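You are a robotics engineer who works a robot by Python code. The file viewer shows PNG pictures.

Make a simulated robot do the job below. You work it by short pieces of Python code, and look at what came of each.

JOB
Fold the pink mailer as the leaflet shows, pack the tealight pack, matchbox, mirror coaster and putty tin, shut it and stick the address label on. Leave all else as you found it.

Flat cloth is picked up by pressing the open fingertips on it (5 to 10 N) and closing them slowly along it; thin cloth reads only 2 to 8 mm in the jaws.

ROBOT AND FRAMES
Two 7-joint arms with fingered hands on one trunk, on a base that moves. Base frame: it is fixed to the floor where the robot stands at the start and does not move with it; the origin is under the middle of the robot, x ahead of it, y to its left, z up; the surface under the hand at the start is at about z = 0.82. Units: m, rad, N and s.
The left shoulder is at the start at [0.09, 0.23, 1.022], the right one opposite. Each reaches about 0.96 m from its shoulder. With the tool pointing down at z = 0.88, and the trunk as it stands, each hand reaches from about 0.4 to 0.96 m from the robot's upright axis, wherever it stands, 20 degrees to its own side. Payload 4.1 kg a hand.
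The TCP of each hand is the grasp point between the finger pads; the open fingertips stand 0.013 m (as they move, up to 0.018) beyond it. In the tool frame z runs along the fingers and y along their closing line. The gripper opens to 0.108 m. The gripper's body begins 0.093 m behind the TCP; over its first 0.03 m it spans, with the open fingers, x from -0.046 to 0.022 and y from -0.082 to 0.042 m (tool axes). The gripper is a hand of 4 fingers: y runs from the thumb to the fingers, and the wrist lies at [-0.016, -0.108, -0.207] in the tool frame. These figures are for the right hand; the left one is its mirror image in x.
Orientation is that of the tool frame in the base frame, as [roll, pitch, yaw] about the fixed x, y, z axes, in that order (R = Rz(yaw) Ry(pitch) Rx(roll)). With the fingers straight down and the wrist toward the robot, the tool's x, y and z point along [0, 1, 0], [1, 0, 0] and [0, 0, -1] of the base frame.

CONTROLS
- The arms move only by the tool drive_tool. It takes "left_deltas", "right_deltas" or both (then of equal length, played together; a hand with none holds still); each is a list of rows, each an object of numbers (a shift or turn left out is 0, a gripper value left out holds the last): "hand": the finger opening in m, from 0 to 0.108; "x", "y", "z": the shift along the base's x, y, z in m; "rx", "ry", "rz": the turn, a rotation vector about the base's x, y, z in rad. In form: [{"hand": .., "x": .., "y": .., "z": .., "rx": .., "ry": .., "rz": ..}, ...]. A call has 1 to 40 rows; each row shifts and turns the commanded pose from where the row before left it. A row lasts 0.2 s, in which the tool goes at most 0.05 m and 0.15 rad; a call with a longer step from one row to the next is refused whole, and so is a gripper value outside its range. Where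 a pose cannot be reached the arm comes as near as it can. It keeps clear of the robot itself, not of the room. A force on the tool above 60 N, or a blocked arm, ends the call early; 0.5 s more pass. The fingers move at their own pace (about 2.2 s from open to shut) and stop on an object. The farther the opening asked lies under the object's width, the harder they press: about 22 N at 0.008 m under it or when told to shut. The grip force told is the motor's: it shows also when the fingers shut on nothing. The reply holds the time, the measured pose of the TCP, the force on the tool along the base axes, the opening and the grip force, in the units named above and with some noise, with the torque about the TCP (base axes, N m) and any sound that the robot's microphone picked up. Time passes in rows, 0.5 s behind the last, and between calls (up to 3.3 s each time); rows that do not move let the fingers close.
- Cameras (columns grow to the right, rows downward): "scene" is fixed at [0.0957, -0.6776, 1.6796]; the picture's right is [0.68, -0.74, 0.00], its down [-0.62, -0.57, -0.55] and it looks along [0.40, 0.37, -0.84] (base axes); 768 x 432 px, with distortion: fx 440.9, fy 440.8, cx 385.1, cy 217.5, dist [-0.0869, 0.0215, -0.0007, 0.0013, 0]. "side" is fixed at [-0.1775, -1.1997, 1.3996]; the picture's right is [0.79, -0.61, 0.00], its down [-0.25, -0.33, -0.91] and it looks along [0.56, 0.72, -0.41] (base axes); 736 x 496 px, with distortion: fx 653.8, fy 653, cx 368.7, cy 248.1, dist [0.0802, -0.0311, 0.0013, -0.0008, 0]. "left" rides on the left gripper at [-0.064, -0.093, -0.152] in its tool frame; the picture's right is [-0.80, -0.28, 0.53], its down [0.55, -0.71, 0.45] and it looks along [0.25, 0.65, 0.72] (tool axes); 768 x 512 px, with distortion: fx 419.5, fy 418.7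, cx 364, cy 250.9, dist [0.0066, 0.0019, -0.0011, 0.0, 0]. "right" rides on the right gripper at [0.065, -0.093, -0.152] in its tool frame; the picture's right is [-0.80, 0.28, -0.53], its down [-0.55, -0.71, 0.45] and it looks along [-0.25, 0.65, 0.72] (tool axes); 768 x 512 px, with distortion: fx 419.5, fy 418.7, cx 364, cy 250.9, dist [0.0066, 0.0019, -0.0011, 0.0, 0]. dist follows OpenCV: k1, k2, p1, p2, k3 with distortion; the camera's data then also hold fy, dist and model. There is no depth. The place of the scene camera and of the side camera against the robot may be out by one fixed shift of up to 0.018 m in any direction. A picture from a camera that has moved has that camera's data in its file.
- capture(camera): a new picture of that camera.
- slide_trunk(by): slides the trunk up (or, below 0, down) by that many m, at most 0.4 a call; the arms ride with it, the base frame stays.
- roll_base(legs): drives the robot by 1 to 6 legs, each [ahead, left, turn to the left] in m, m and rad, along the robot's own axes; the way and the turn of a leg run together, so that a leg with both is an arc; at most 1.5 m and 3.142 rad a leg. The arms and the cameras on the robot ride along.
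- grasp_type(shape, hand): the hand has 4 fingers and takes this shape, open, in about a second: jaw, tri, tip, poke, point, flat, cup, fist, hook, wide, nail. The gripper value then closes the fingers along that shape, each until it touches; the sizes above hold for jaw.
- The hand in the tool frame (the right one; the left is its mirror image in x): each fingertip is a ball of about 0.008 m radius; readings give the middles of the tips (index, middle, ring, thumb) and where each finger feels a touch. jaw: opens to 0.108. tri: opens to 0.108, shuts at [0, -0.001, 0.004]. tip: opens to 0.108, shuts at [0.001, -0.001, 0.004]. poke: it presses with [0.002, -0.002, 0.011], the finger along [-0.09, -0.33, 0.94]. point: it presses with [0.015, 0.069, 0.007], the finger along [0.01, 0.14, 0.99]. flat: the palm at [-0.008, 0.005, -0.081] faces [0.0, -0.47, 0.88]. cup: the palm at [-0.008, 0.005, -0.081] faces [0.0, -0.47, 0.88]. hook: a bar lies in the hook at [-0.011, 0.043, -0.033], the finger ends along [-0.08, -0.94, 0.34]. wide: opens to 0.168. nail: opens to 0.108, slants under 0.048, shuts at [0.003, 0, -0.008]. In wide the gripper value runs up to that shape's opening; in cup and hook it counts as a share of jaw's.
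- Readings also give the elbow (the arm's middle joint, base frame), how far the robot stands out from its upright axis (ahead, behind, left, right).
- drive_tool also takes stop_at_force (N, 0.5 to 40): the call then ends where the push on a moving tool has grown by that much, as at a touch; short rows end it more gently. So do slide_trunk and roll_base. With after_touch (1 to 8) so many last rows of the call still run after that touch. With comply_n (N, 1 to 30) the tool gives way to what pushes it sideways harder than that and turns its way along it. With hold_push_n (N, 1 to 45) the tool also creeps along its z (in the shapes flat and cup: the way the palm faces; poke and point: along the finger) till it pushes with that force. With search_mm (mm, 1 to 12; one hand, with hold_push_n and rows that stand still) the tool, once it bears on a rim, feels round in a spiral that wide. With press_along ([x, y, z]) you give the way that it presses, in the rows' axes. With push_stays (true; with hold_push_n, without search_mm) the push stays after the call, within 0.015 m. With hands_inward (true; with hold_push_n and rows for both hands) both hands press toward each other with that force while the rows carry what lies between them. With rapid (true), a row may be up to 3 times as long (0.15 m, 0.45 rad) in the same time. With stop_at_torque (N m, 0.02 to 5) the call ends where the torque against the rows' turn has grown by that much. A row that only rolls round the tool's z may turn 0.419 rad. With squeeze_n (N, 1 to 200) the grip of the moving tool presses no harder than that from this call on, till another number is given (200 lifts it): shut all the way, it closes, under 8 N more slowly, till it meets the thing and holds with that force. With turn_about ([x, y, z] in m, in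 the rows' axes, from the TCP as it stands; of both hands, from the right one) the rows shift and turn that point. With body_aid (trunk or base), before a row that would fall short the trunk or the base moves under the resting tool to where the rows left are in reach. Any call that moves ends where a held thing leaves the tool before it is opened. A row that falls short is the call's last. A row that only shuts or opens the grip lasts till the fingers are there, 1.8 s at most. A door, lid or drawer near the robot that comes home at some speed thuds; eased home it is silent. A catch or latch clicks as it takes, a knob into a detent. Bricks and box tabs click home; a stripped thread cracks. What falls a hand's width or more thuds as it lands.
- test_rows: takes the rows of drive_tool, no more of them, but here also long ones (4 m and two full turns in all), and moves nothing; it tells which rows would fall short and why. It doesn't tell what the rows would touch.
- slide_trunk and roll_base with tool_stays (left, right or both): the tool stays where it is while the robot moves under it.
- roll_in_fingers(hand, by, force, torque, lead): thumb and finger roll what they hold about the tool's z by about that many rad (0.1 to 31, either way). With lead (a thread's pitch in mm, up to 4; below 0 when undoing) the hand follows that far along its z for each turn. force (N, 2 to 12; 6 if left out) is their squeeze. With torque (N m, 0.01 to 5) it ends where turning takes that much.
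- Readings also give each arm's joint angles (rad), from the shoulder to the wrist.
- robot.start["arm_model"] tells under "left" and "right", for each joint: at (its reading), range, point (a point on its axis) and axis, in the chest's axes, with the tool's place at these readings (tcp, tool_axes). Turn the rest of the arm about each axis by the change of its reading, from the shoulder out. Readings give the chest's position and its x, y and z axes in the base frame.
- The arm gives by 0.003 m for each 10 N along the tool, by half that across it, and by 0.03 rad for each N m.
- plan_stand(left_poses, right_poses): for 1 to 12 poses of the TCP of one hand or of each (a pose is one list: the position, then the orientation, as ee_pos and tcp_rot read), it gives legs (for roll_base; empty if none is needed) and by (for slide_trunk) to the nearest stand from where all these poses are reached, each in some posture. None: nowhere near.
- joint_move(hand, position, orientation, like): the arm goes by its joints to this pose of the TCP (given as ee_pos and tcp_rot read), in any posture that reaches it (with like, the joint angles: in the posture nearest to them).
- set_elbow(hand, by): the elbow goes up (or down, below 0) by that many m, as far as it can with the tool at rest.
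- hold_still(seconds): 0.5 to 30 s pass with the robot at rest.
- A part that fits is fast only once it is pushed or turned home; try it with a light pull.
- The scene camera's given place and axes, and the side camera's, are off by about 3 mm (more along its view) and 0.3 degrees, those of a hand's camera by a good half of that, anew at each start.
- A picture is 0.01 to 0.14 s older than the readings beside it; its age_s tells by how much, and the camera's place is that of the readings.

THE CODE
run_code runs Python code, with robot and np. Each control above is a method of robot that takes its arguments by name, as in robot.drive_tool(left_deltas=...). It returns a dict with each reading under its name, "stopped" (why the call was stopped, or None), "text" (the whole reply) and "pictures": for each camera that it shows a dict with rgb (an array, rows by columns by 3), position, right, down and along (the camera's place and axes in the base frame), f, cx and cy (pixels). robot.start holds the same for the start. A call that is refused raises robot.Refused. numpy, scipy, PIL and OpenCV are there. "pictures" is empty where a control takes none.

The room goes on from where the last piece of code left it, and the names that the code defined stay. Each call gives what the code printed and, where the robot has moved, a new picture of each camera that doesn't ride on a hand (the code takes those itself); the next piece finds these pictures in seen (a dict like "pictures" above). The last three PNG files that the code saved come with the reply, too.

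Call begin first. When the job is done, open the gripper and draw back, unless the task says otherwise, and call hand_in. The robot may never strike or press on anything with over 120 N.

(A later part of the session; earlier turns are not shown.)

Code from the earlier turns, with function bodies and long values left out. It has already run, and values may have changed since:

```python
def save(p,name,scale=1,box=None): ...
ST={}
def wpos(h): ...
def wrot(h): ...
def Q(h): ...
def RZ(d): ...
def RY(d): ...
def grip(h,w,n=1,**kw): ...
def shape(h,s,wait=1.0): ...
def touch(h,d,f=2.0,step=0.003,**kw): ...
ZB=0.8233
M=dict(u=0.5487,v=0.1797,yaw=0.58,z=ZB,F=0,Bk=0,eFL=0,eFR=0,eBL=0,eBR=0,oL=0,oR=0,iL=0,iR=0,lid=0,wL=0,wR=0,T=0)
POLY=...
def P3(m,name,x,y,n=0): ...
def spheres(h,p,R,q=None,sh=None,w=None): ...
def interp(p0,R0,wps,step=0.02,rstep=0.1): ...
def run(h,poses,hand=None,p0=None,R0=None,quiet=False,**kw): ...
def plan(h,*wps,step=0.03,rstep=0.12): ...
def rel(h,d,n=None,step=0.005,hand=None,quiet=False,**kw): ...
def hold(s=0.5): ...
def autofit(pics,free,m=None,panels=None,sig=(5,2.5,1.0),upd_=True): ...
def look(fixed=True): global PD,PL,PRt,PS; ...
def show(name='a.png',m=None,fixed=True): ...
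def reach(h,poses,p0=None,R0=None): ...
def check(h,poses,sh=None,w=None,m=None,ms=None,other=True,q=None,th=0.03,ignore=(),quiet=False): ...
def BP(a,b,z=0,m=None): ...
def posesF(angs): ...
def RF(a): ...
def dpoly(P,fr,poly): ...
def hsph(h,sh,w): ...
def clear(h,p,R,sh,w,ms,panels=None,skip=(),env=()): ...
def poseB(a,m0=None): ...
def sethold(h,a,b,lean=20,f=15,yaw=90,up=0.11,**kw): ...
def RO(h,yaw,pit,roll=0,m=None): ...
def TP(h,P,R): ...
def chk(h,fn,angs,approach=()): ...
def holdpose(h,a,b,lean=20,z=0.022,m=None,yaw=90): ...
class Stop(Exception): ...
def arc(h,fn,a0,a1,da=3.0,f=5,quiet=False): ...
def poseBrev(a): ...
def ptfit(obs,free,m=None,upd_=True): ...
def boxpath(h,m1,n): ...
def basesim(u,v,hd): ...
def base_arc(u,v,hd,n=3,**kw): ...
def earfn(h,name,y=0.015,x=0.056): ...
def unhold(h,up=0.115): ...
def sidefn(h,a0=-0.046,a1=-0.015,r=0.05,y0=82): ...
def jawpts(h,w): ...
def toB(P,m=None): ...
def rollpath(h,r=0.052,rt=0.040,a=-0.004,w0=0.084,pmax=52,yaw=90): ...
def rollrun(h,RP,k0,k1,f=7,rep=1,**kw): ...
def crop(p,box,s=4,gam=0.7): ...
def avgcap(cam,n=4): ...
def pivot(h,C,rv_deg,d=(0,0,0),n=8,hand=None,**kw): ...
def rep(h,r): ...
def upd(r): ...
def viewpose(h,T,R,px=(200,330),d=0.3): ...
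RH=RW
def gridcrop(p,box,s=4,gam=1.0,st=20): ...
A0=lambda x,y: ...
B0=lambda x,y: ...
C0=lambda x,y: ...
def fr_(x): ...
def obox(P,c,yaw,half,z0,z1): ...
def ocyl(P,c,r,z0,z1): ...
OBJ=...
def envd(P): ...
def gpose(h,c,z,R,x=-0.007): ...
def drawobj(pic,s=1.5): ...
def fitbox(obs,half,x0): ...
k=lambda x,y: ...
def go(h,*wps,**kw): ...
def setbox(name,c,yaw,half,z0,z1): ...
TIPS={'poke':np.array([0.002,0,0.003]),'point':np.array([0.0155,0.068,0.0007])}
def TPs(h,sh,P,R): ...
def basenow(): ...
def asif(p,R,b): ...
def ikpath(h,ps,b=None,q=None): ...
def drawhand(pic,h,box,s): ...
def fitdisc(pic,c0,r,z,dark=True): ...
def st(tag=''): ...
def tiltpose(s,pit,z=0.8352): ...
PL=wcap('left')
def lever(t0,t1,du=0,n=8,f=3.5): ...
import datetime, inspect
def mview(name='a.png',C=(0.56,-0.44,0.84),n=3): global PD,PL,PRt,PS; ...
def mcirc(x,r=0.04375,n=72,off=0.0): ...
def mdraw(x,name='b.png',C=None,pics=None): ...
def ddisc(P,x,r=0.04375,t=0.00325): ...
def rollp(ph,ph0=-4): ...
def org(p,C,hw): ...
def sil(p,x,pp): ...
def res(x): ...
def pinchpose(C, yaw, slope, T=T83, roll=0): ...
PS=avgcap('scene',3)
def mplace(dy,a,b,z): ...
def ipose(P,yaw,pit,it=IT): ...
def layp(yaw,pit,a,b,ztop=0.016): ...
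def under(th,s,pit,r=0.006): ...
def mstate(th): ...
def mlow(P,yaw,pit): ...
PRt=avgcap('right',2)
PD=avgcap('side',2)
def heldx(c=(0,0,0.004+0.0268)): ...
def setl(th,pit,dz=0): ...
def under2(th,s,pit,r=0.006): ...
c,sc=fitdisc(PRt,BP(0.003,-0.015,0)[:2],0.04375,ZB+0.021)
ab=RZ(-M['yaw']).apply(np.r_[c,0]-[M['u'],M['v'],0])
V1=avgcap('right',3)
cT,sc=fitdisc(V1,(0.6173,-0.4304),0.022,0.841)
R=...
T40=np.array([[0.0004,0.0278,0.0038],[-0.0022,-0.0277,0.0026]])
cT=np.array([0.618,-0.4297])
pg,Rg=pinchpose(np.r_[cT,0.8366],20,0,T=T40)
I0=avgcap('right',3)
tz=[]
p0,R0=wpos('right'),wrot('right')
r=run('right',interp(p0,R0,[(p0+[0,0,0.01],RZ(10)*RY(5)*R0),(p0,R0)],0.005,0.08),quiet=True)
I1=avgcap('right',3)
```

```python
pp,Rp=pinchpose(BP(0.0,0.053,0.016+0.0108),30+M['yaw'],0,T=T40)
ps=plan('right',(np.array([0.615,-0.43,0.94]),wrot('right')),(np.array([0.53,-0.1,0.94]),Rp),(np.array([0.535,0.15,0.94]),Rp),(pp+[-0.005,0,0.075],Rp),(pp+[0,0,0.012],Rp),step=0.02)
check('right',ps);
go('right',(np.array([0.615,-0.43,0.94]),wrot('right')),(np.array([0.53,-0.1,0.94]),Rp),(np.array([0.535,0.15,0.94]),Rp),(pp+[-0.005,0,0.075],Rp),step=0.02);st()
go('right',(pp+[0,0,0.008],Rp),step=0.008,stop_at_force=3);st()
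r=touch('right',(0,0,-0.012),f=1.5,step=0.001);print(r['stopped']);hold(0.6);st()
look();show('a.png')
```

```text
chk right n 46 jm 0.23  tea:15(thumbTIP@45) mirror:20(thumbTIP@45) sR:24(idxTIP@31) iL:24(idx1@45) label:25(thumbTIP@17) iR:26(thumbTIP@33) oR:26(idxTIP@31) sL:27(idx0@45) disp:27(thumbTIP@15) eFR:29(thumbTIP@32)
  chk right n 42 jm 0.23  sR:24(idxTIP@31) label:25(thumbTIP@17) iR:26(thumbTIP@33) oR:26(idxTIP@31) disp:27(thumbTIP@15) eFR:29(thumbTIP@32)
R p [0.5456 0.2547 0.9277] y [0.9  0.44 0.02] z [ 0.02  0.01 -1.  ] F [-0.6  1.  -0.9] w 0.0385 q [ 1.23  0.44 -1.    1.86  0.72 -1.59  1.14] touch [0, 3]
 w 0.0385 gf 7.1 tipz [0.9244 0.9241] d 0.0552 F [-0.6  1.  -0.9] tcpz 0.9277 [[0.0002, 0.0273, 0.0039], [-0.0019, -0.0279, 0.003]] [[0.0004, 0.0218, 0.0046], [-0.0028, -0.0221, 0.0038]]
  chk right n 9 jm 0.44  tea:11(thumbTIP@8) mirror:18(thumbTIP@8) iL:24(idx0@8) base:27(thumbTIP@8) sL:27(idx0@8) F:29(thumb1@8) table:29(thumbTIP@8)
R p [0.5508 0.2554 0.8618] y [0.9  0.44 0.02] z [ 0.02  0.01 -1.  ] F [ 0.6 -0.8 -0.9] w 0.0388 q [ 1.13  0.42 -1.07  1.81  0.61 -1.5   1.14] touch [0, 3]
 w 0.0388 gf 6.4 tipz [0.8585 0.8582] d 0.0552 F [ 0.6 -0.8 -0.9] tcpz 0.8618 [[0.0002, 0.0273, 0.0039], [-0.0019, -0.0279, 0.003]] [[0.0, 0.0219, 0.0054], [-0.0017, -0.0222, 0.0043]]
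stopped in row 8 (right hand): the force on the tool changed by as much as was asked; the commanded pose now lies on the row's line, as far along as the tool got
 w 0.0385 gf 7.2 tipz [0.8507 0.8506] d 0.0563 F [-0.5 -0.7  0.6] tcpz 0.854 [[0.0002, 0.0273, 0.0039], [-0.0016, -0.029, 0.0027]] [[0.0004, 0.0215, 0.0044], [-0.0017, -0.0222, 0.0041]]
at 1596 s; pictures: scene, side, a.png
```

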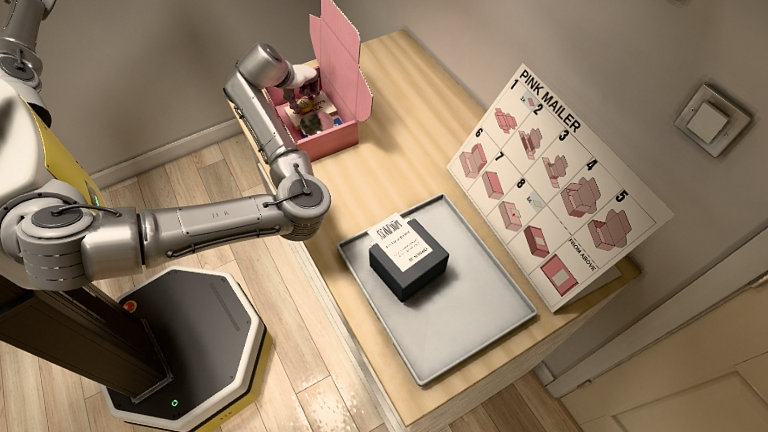

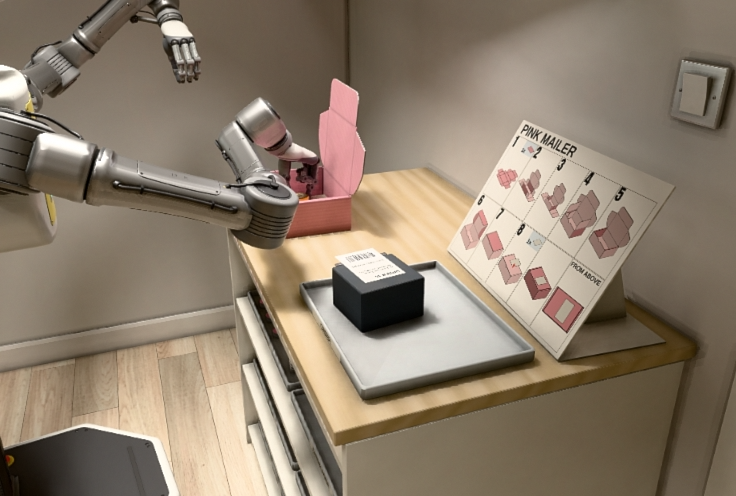

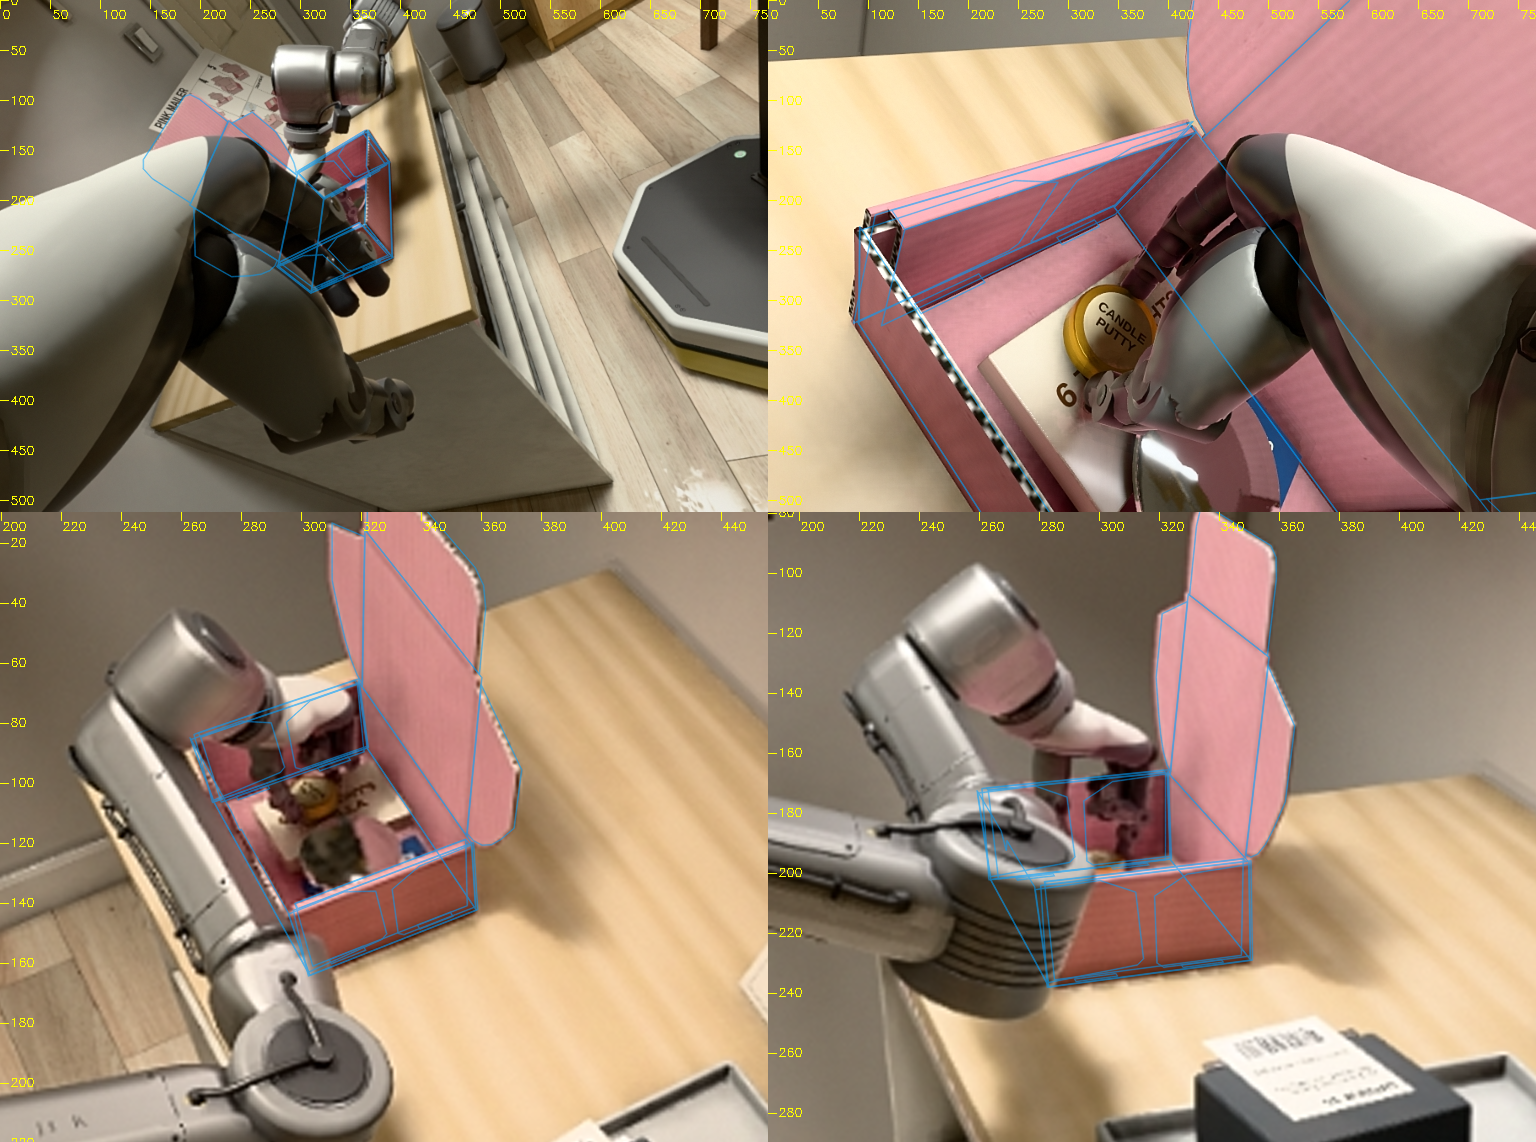

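```python
rel('right',(0,0,0.0005),n=1,quiet=True)
grip('right',0.054,1);hold(0.5);st()
p0,R0=wpos('right'),wrot('right');go('right',(p0+[0,0,0.03],R0),(p0+[-0.005,-0.01,0.09],R0),(BP(-0.05,-0.03,0.17),RO('right',30,10)),step=0.015,free=0.0)
OBJ['tin']=('c',tuple(BP(0,0.053,0)[:2]),0.022,0.839,0.8545)
look();show('a.png')
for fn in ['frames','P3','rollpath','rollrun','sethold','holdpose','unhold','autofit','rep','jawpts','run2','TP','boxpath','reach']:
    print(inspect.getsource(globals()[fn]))
print({k_:np.round(np.array(POLY[k_])*1e3,1).tolist() for k_ in('lid','wL','T','F','Bk')})
```

```text
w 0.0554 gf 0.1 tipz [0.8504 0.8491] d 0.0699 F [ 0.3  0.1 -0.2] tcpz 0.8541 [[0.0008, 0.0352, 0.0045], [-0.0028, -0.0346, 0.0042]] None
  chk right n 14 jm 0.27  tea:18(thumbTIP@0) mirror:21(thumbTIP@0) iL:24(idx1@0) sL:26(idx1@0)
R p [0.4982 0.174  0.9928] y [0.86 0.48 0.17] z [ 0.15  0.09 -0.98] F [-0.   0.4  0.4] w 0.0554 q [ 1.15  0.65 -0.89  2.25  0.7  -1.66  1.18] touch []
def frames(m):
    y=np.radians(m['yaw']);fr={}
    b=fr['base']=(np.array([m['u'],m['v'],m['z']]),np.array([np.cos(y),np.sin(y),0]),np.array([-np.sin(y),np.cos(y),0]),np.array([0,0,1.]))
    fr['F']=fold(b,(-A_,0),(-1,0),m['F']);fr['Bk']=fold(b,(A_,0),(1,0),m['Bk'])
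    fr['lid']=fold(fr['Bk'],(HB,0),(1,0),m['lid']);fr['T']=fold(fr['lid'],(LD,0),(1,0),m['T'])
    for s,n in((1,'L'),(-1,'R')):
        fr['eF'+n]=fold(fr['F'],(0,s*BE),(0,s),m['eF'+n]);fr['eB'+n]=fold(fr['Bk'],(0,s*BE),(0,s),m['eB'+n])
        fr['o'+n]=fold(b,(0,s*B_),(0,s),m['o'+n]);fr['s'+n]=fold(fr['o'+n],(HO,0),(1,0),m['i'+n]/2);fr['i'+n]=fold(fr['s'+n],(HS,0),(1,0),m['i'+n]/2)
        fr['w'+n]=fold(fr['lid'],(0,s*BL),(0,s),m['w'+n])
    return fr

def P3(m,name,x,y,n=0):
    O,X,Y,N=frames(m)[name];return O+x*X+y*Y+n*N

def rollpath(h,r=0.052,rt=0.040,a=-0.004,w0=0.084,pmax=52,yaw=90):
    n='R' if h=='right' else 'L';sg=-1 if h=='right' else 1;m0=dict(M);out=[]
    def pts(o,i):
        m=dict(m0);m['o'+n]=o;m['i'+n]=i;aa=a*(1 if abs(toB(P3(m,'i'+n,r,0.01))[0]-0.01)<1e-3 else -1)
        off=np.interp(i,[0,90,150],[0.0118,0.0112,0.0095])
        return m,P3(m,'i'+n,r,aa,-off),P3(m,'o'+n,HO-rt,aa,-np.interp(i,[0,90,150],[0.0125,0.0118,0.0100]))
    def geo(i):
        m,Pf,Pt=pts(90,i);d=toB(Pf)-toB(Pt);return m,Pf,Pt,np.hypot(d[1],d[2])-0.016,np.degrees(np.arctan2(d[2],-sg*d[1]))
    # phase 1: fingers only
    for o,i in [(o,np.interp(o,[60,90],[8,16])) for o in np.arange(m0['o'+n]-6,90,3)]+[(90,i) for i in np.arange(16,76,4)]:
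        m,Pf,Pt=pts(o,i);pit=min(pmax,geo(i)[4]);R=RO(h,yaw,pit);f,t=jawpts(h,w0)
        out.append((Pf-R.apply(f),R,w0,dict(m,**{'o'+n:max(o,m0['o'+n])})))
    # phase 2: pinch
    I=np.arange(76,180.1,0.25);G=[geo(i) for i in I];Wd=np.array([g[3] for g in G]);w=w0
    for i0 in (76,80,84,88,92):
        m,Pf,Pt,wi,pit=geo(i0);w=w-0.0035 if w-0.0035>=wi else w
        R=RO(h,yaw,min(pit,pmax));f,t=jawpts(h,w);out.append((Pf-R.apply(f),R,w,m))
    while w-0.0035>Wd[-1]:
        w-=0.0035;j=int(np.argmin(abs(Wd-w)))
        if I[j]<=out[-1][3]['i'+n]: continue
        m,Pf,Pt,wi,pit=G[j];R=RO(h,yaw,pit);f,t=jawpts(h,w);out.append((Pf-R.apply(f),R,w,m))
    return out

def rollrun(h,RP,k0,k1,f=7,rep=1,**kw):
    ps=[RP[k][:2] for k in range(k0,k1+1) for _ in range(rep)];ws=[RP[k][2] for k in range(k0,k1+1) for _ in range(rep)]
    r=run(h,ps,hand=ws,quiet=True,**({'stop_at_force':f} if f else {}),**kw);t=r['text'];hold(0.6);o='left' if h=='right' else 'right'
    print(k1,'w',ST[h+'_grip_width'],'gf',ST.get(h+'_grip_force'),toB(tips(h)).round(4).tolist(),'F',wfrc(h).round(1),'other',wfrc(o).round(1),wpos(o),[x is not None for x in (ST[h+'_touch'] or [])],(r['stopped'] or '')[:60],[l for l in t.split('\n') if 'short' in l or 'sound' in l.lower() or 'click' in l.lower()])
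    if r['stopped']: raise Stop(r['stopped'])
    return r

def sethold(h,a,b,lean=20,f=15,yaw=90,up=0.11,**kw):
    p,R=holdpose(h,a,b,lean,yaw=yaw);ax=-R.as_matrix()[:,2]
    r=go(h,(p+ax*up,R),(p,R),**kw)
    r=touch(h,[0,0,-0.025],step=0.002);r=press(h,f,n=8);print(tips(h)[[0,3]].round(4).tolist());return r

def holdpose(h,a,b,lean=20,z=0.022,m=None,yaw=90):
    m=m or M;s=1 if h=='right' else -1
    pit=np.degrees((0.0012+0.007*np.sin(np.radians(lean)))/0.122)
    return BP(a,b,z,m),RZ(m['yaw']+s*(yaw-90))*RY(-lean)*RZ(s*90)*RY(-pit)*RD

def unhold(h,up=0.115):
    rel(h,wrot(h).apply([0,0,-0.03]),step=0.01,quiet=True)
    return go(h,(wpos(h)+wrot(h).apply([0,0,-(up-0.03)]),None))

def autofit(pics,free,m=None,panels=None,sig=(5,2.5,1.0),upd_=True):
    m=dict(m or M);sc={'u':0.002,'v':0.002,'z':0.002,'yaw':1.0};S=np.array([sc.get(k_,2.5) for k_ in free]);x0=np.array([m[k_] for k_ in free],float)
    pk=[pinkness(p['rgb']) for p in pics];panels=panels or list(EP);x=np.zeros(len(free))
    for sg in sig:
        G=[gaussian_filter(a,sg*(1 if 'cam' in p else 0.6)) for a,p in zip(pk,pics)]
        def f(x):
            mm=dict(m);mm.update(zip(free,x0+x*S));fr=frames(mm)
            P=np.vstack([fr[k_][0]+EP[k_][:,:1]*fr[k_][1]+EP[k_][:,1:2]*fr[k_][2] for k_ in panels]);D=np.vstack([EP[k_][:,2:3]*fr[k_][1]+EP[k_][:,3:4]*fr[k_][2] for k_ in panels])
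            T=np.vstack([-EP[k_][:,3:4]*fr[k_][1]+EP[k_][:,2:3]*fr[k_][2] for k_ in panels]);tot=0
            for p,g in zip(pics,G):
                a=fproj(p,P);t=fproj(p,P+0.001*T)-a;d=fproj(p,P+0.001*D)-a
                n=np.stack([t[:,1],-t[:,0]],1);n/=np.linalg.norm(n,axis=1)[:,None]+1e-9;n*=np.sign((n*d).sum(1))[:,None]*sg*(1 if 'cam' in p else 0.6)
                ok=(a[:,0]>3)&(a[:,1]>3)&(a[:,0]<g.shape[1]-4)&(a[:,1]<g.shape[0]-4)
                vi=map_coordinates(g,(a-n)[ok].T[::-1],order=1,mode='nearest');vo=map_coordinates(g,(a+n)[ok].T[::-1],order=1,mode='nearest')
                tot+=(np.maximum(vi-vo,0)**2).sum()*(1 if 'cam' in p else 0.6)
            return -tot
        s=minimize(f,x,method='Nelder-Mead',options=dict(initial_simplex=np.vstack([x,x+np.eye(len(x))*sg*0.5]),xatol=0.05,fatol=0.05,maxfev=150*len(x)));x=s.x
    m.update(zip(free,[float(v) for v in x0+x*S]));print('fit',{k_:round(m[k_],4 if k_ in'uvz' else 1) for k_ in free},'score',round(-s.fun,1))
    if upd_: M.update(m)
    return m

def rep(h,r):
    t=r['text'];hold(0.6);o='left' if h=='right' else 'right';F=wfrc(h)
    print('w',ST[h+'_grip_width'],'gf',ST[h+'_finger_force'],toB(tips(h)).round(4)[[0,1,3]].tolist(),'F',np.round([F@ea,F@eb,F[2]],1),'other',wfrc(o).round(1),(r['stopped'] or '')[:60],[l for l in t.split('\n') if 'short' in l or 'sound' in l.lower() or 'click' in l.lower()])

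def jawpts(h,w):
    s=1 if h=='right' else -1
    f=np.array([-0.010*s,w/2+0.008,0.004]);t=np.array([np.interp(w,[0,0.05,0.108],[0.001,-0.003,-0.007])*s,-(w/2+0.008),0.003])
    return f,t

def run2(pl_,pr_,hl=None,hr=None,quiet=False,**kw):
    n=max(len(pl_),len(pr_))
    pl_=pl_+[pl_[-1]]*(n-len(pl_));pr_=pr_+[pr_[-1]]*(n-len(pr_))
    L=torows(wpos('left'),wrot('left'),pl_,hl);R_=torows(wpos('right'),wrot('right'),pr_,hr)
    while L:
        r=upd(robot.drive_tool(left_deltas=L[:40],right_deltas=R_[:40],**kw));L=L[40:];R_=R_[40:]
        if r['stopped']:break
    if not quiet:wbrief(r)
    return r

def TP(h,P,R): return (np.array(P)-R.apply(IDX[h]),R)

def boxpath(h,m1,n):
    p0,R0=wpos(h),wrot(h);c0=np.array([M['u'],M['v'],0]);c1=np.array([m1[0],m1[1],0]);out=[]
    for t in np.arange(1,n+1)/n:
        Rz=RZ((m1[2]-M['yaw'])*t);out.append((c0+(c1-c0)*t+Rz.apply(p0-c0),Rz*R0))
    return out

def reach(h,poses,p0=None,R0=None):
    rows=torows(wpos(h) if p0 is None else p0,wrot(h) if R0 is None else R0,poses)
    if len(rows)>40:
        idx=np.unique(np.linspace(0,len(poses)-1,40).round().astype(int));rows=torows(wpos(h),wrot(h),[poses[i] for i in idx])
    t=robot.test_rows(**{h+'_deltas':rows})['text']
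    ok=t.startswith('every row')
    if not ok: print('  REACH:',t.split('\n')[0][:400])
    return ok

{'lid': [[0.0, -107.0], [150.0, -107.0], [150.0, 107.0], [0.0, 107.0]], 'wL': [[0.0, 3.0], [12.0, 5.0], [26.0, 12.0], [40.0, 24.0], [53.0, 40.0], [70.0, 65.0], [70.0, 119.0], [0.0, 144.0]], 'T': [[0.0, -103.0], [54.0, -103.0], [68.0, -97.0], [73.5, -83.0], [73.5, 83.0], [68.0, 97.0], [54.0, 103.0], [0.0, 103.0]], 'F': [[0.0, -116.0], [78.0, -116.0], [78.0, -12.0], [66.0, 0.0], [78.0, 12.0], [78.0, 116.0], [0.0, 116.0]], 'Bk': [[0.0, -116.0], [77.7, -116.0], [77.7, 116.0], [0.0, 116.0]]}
at 1602 s; pictures: scene, side, a.png
```

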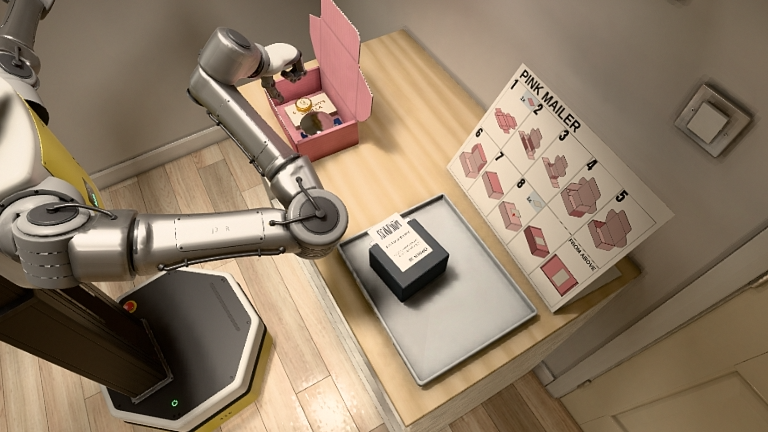

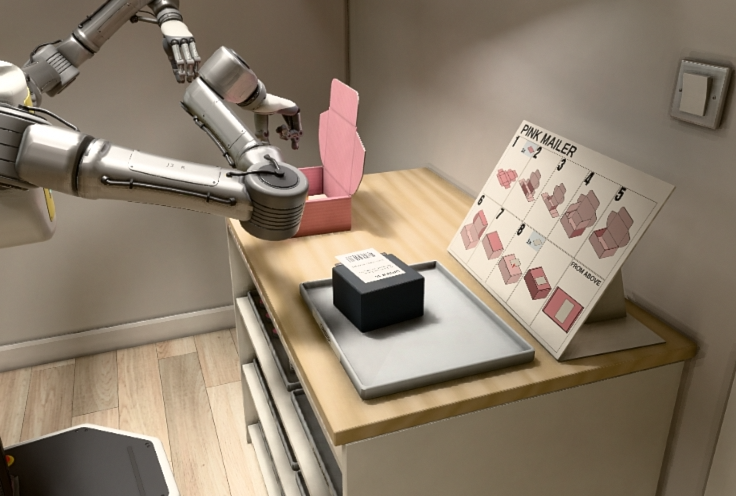

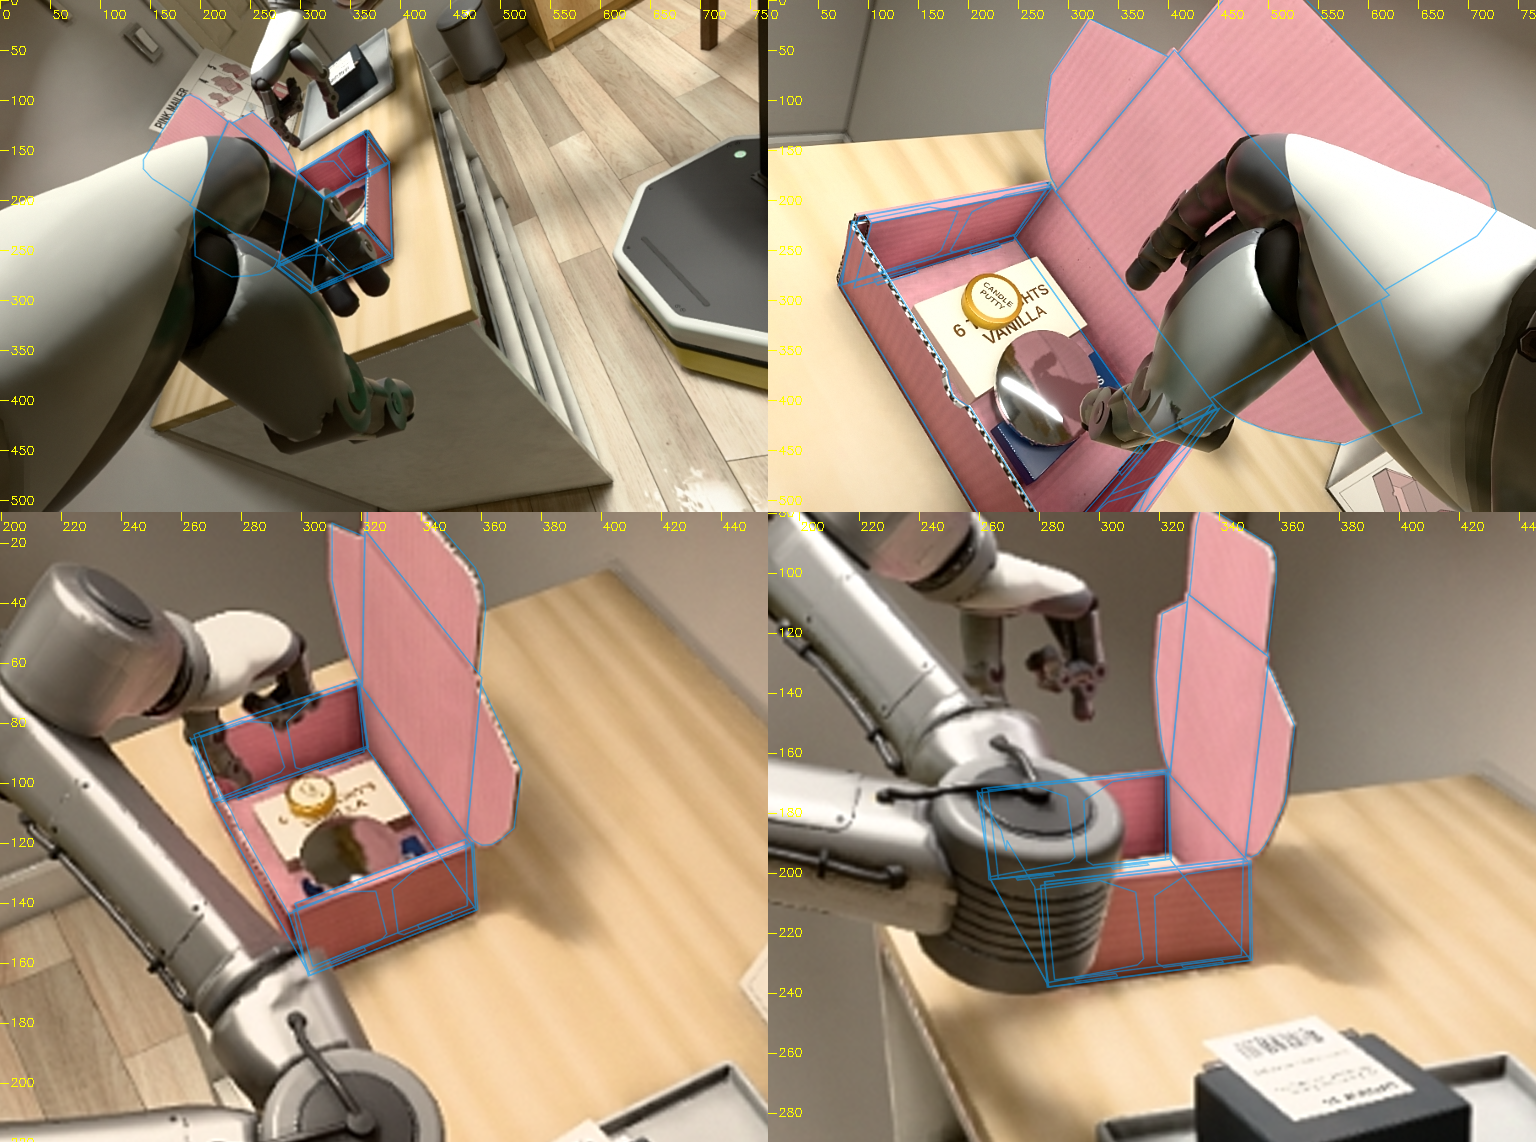

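```python
go('right',(np.array([0.46,-0.08,1.04]),RH('right',50,20)))
basesim(-0.04,0.2,0)
r=base_arc(-0.04,0.2,0,n=1)
print(wpos('left'),wpos('right'),Q('left').round(2),Q('right').round(2),ST['chest position'],ST['trunk travel left (down, up)'])
print(np.round(np.array(POLY['wR'])*1e3,1).tolist(),TIPS)
look();autofit([PL,PRt,PS,PD],['u','v','yaw','lid','F'],upd_=False);show('a.png')
```

```text
chk right n 9 jm 0.02  
R p [ 0.4608 -0.0797  1.0393] y [0.61 0.72 0.34] z [ 0.22  0.26 -0.94] F [ 0.8 -0.7  0.2] w 0.0554 q [ 0.44  1.48 -0.09  2.46  1.42 -0.88  0.44] touch []
left {}
right {'table': (0.196, 'thumbTIP', 0.0), 'disp': (0.176, 'thumbTIP', 0.0), 'label': (0.158, 'thumbTIP', 0.0), 'rimL': (0.183, 'thumbTIP', 0.0), 'rimN': (0.184, 'thumbTIP', 0.0), 'box': (0.138, 'idxTIP', 1.0)}
base [-0.0415  0.1992  0.    ] -0.0016916490555178318 None
[0.4644 0.668  1.0803] [ 0.481  -0.056   1.0407] [ 0.66  1.44  0.04  1.58  2.31 -1.82 -0.88] [ 0.44  1.48 -0.09  2.46  1.42 -0.89  0.44] [0.0255, 0.2021, 1.0952] [-0.603, 0.337]
[[0.0, 3.0], [12.0, 5.0], [26.0, 12.0], [40.0, 24.0], [53.0, 40.0], [70.0, 65.0], [70.0, 119.0], [0.0, 144.0]] {'poke': array([0.002, 0.   , 0.003]), 'point': array([0.0155, 0.068 , 0.0007])}
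fit {'u': 0.5466, 'v': 0.2032, 'yaw': -1.3, 'lid': -7.2, 'F': 84.8} score 173.6
at 1606 s; pictures: scene, side, a.png
```

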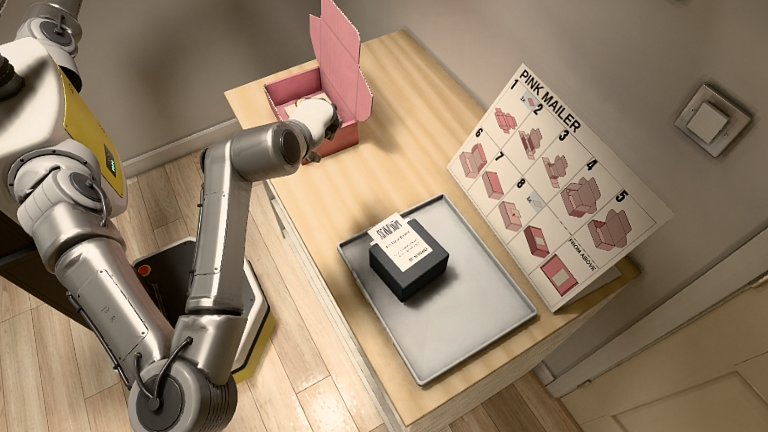

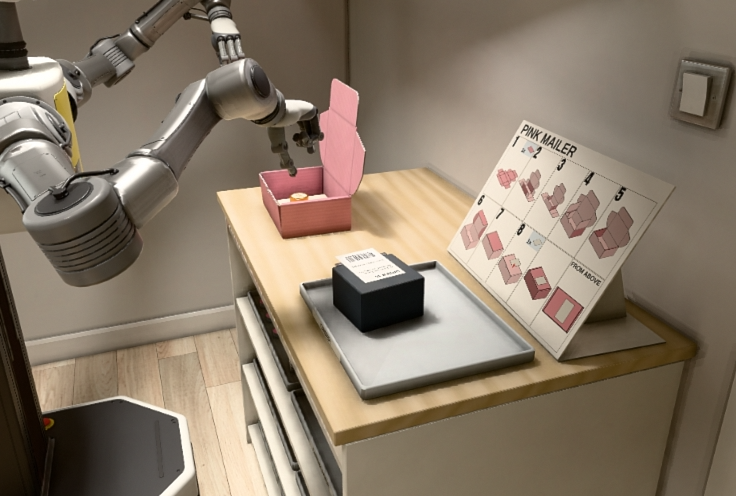

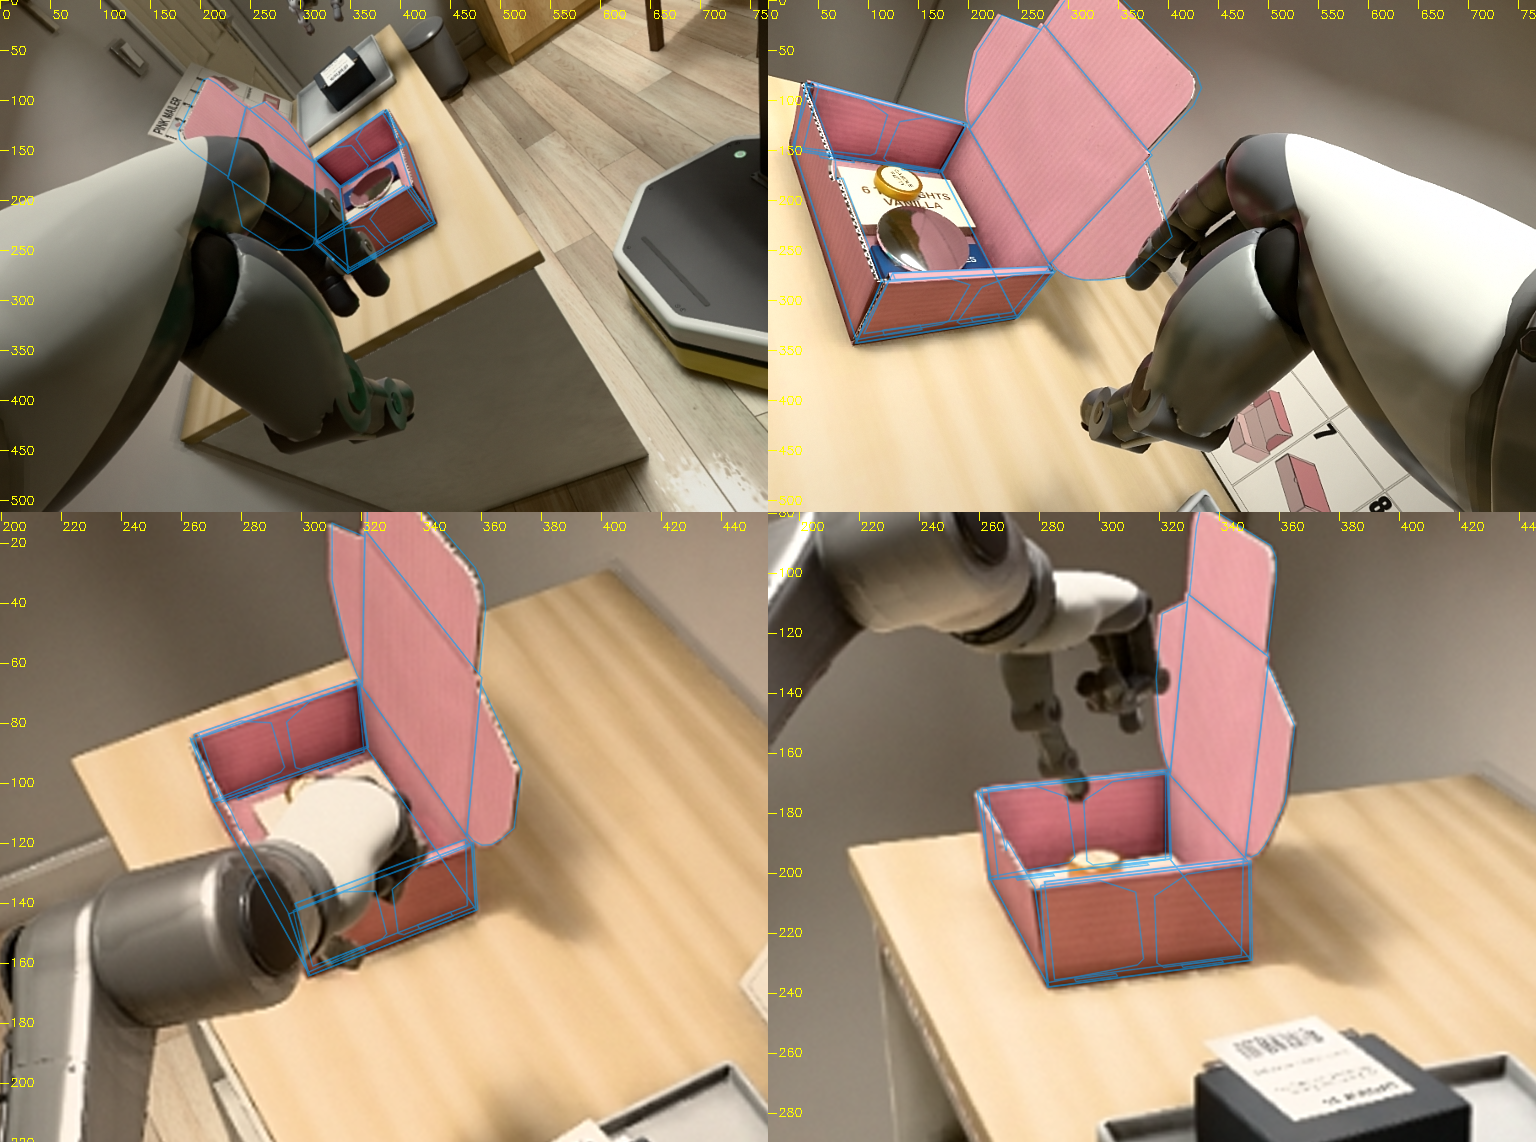

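```python
M['u']=0.5485;M['v']=0.2022;M['lid']=-7.4;M['F']=85.5
def tsign():
    return 1 if toB(P3(M,'T',0.03,0.05))[1]>0 else -1
def tuckhold(h,b,r=0.035,m=None,pit=None,yaw=0):
    m=m or M;P=P3(m,'T',r,b*tsign(),-0.0014);R=RO(h,yaw,m['lid']+m['T'] if pit is None else pit,m=m)
    return P-R.apply([-0.004*(1 if h=='right' else -1),0,0.003]),R
def wingfn(h,r=0.054,y=0.095,yaw=75,pit=25,off=0.0112,m0=None):
    n='wR' if h=='right' else 'wL';m0=dict(m0 or M)
    def fn(a):
        m=dict(m0);m[n]=a;return (*TPs(h,'point',P3(m,n,r,y,-off),RO(h,yaw,pit,m=m0)),m)
    return fn
print(toB(P3(M,'wR',0.054,0.095)),toB(P3(M,'wL',0.054,0.095)))
for b in(-0.02,-0.05):
    H=tuckhold('left',b,pit=-3);ps=plan('left',(H[0]+[-0.02,0.15,0.10],RO('left',30,0)),(H[0]+[0,0,0.07],H[1]),H)
    qL,bb=check('left',ps,sh='jaw',w=0.04);print(H[0],qL.round(2),reach('left',ps))
    oth=spheres('left',*H,qL,'jaw',0.0)
    for yaw,pit in((90,15),(75,25),(75,45),(60,30),(90,45)):
        fn=wingfn('right',yaw=yaw,pit=pit);pp=[fn(a) for a in range(0,126,15)]
        q=ikpath('right',plan('right',pp[0][:2]))[0];print(yaw,pit,end='');check('right',[x[:2] for x in pp],sh='point',ms=[x[2] for x in pp],q=q,other=oth,th=0.02)
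        print('   non-index',[ (round(c[0]*1e3),)+c[1:] for c in [min(clear('right',x[0],x[1],'point',0.0,[x[2]],skip=('idx2','idxT')) for x in pp)]])
```

```text
[ 0.0892 -0.161   0.1719] [0.0892 0.161  0.1719]
  chk left n 23 jm 0.25  T:15(idx2@21)
[0.6504 0.1759 1.0872] [ 1.63  0.55 -1.02  1.62  1.13 -1.7   1.29] True
90 15  chk right n 9 jm 0.49  wR:-1(idx1@0)
   non-index [(-1, 'wR', 'idx1')]
75 25  chk right n 9 jm 0.56  wR:-4(idx1@0)
   non-index [(-4, 'wR', 'idx1')]
75 45  chk right n 9 jm 0.60  wR:-4(idx1@0) disp:38(fore@0)
   non-index [(-4, 'wR', 'idx1')]
60 30  chk right n 9 jm 0.32  wR:-8(idx1@0)
   non-index [(-8, 'wR', 'idx1')]
90 45  chk right n 9 jm 0.53  wR:1(idxTIP@8) disp:33(elbow@0)
   non-index [(1, 'wR', 'idx1')]
  chk left n 24 jm 0.26  T:15(idx2@22)
[0.6497 0.1459 1.0872] [ 1.66  0.49 -1.04  1.56  1.12 -1.7   1.31] True
90 15  chk right n 9 jm 0.49  wR:-1(idx1@0)
   non-index [(-1, 'wR', 'idx1')]
75 25  chk right n 9 jm 0.56  wR:-4(idx1@0)
   non-index [(-4, 'wR', 'idx1')]
75 45  chk right n 9 jm 0.60  wR:-4(idx1@0) disp:38(fore@0)
   non-index [(-4, 'wR', 'idx1')]
60 30  chk right n 9 jm 0.32  wR:-8(idx1@0)
   non-index [(-8, 'wR', 'idx1')]
90 45  chk right n 9 jm 0.53  wR:1(idxTIP@8) disp:33(elbow@0)
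   non-index [(1, 'wR', 'idx1')]
at 1606 s; pictures: scene, side
```

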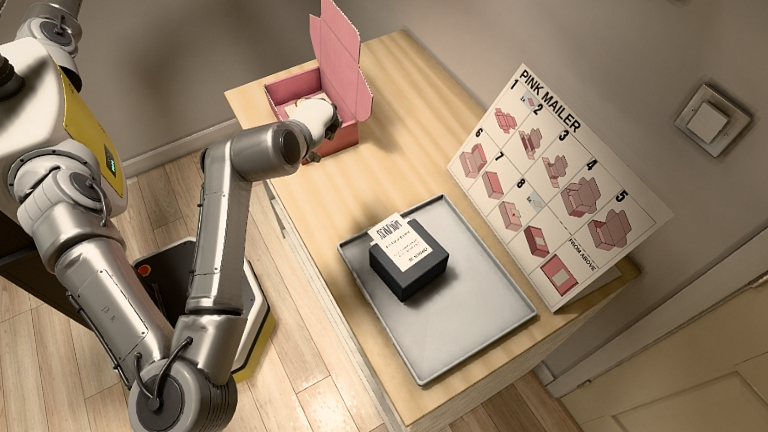

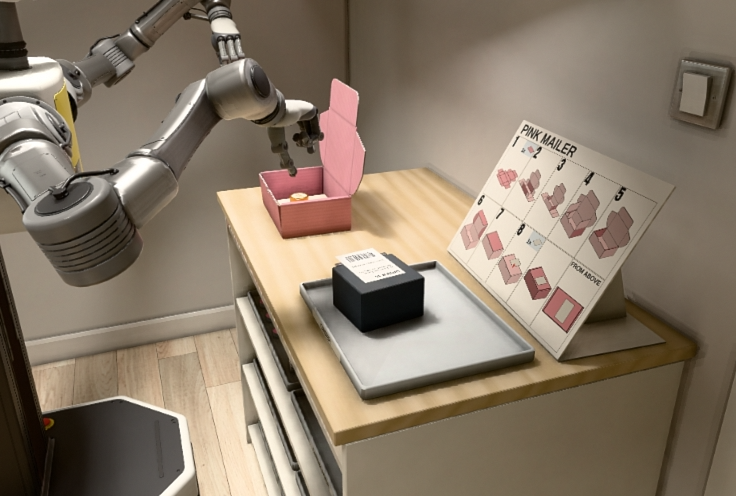

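```python
print(ST['left_shape']);grip('left',0.05,1,squeeze_n=200)
H=tuckhold('left',-0.04,pit=-5)
go('left',(H[0]+[-0.02,0.15,0.10],RO('left',30,0)),(H[0]+[0.008,0,0.07],H[1]))
go('left',H,step=0.012,stop_at_force=3)
look();show('a.png')
```

```text
jaw
  chk left n 20 jm 0.26  
L p [0.6577 0.157  1.1594] y [ 1.   -0.02 -0.09] z [-0.09  0.   -1.  ] F [ 0.5 -0.6 -1.2] w 0.0508 q [ 1.75  0.49 -0.96  1.44  1.2  -1.76  1.2 ] touch []
  chk left n 7 jm 0.25  T:21(idx1@6)
L p [0.6505 0.1544 1.086 ] y [ 1.   -0.02 -0.09] z [-0.09  0.   -1.  ] F [-0.5 -0.3 -1.3] w 0.0508 q [ 1.63  0.51 -1.01  1.58  1.14 -1.72  1.3 ] touch []
at 1615 s; pictures: scene, side, a.png
```

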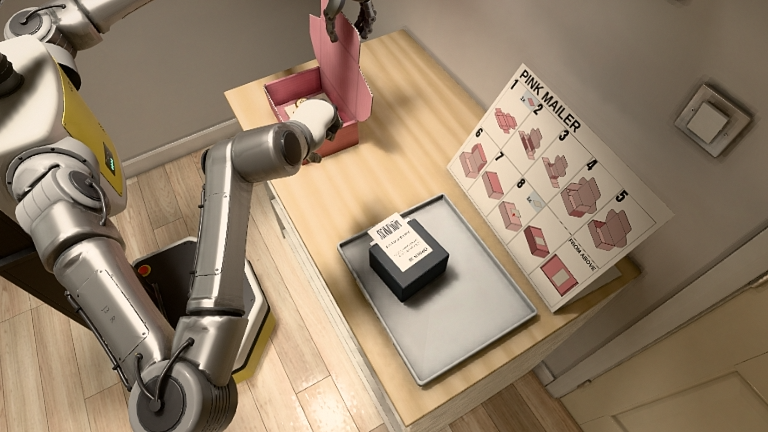

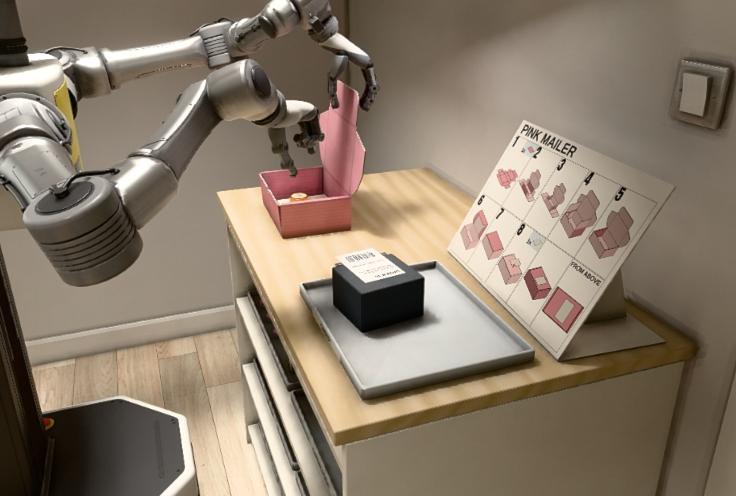

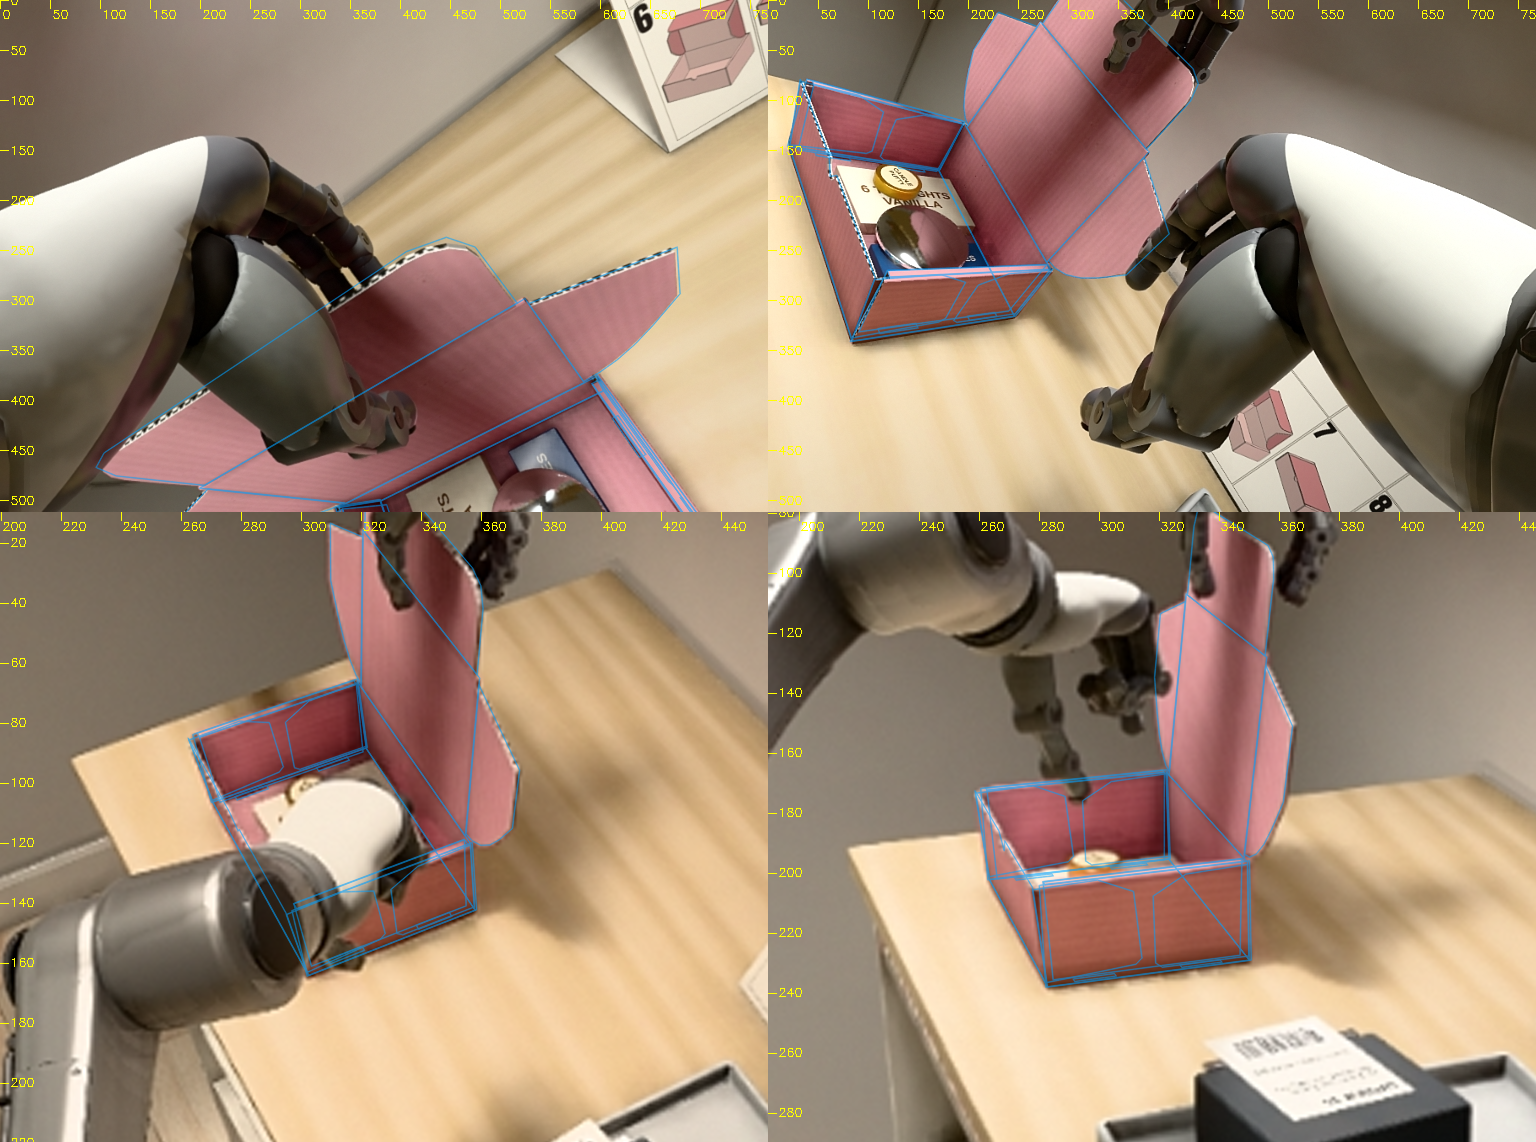

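```python
r=grip('left',0.0,1);hold(0.8);rep('left',r);print(ST['left_touch'])
shape('right','point')
fnR=wingfn('right',yaw=95,pit=25)
S=fnR(-14)
go('right',(S[0]+[-0.06,-0.08,0.05],S[1]),(S[0]+[0.005,-0.05,0.02],S[1]),S[:2],step=0.02)
chk('right',fnR,range(-14,125,10))
look();show('a.png')
```

```text
w 0.0 gf 22.6 [[0.1067, -0.0534, 0.2581], [0.1054, -0.0366, 0.2574], [0.0928, -0.0448, 0.259]] F [-1.   0.2  1.2] other [-0.6 -0.5 -0.6]  []
[[-0.0106, -0.0012, 0.0036], [0.0076, -0.0031, 0.0045], [0.0272, -0.0037, -0.0003], [-0.0004, -0.0051, 0.0029]]
  chk right n 15 jm 0.17  wR:13(idxTIP@14)
R p [ 0.6766 -0.0168  0.9636] y [-0.06  0.9   0.42] z [-0.03  0.42 -0.91] F [0.6 0.5 0.5] w 0.0001 q [ 1.07  0.76 -0.36  1.14  2.   -1.61 -1.08] touch []
  chk right n 14 jm 0.38  wR:-3(idx1@0)
at 1626 s; pictures: scene, side, a.png
```

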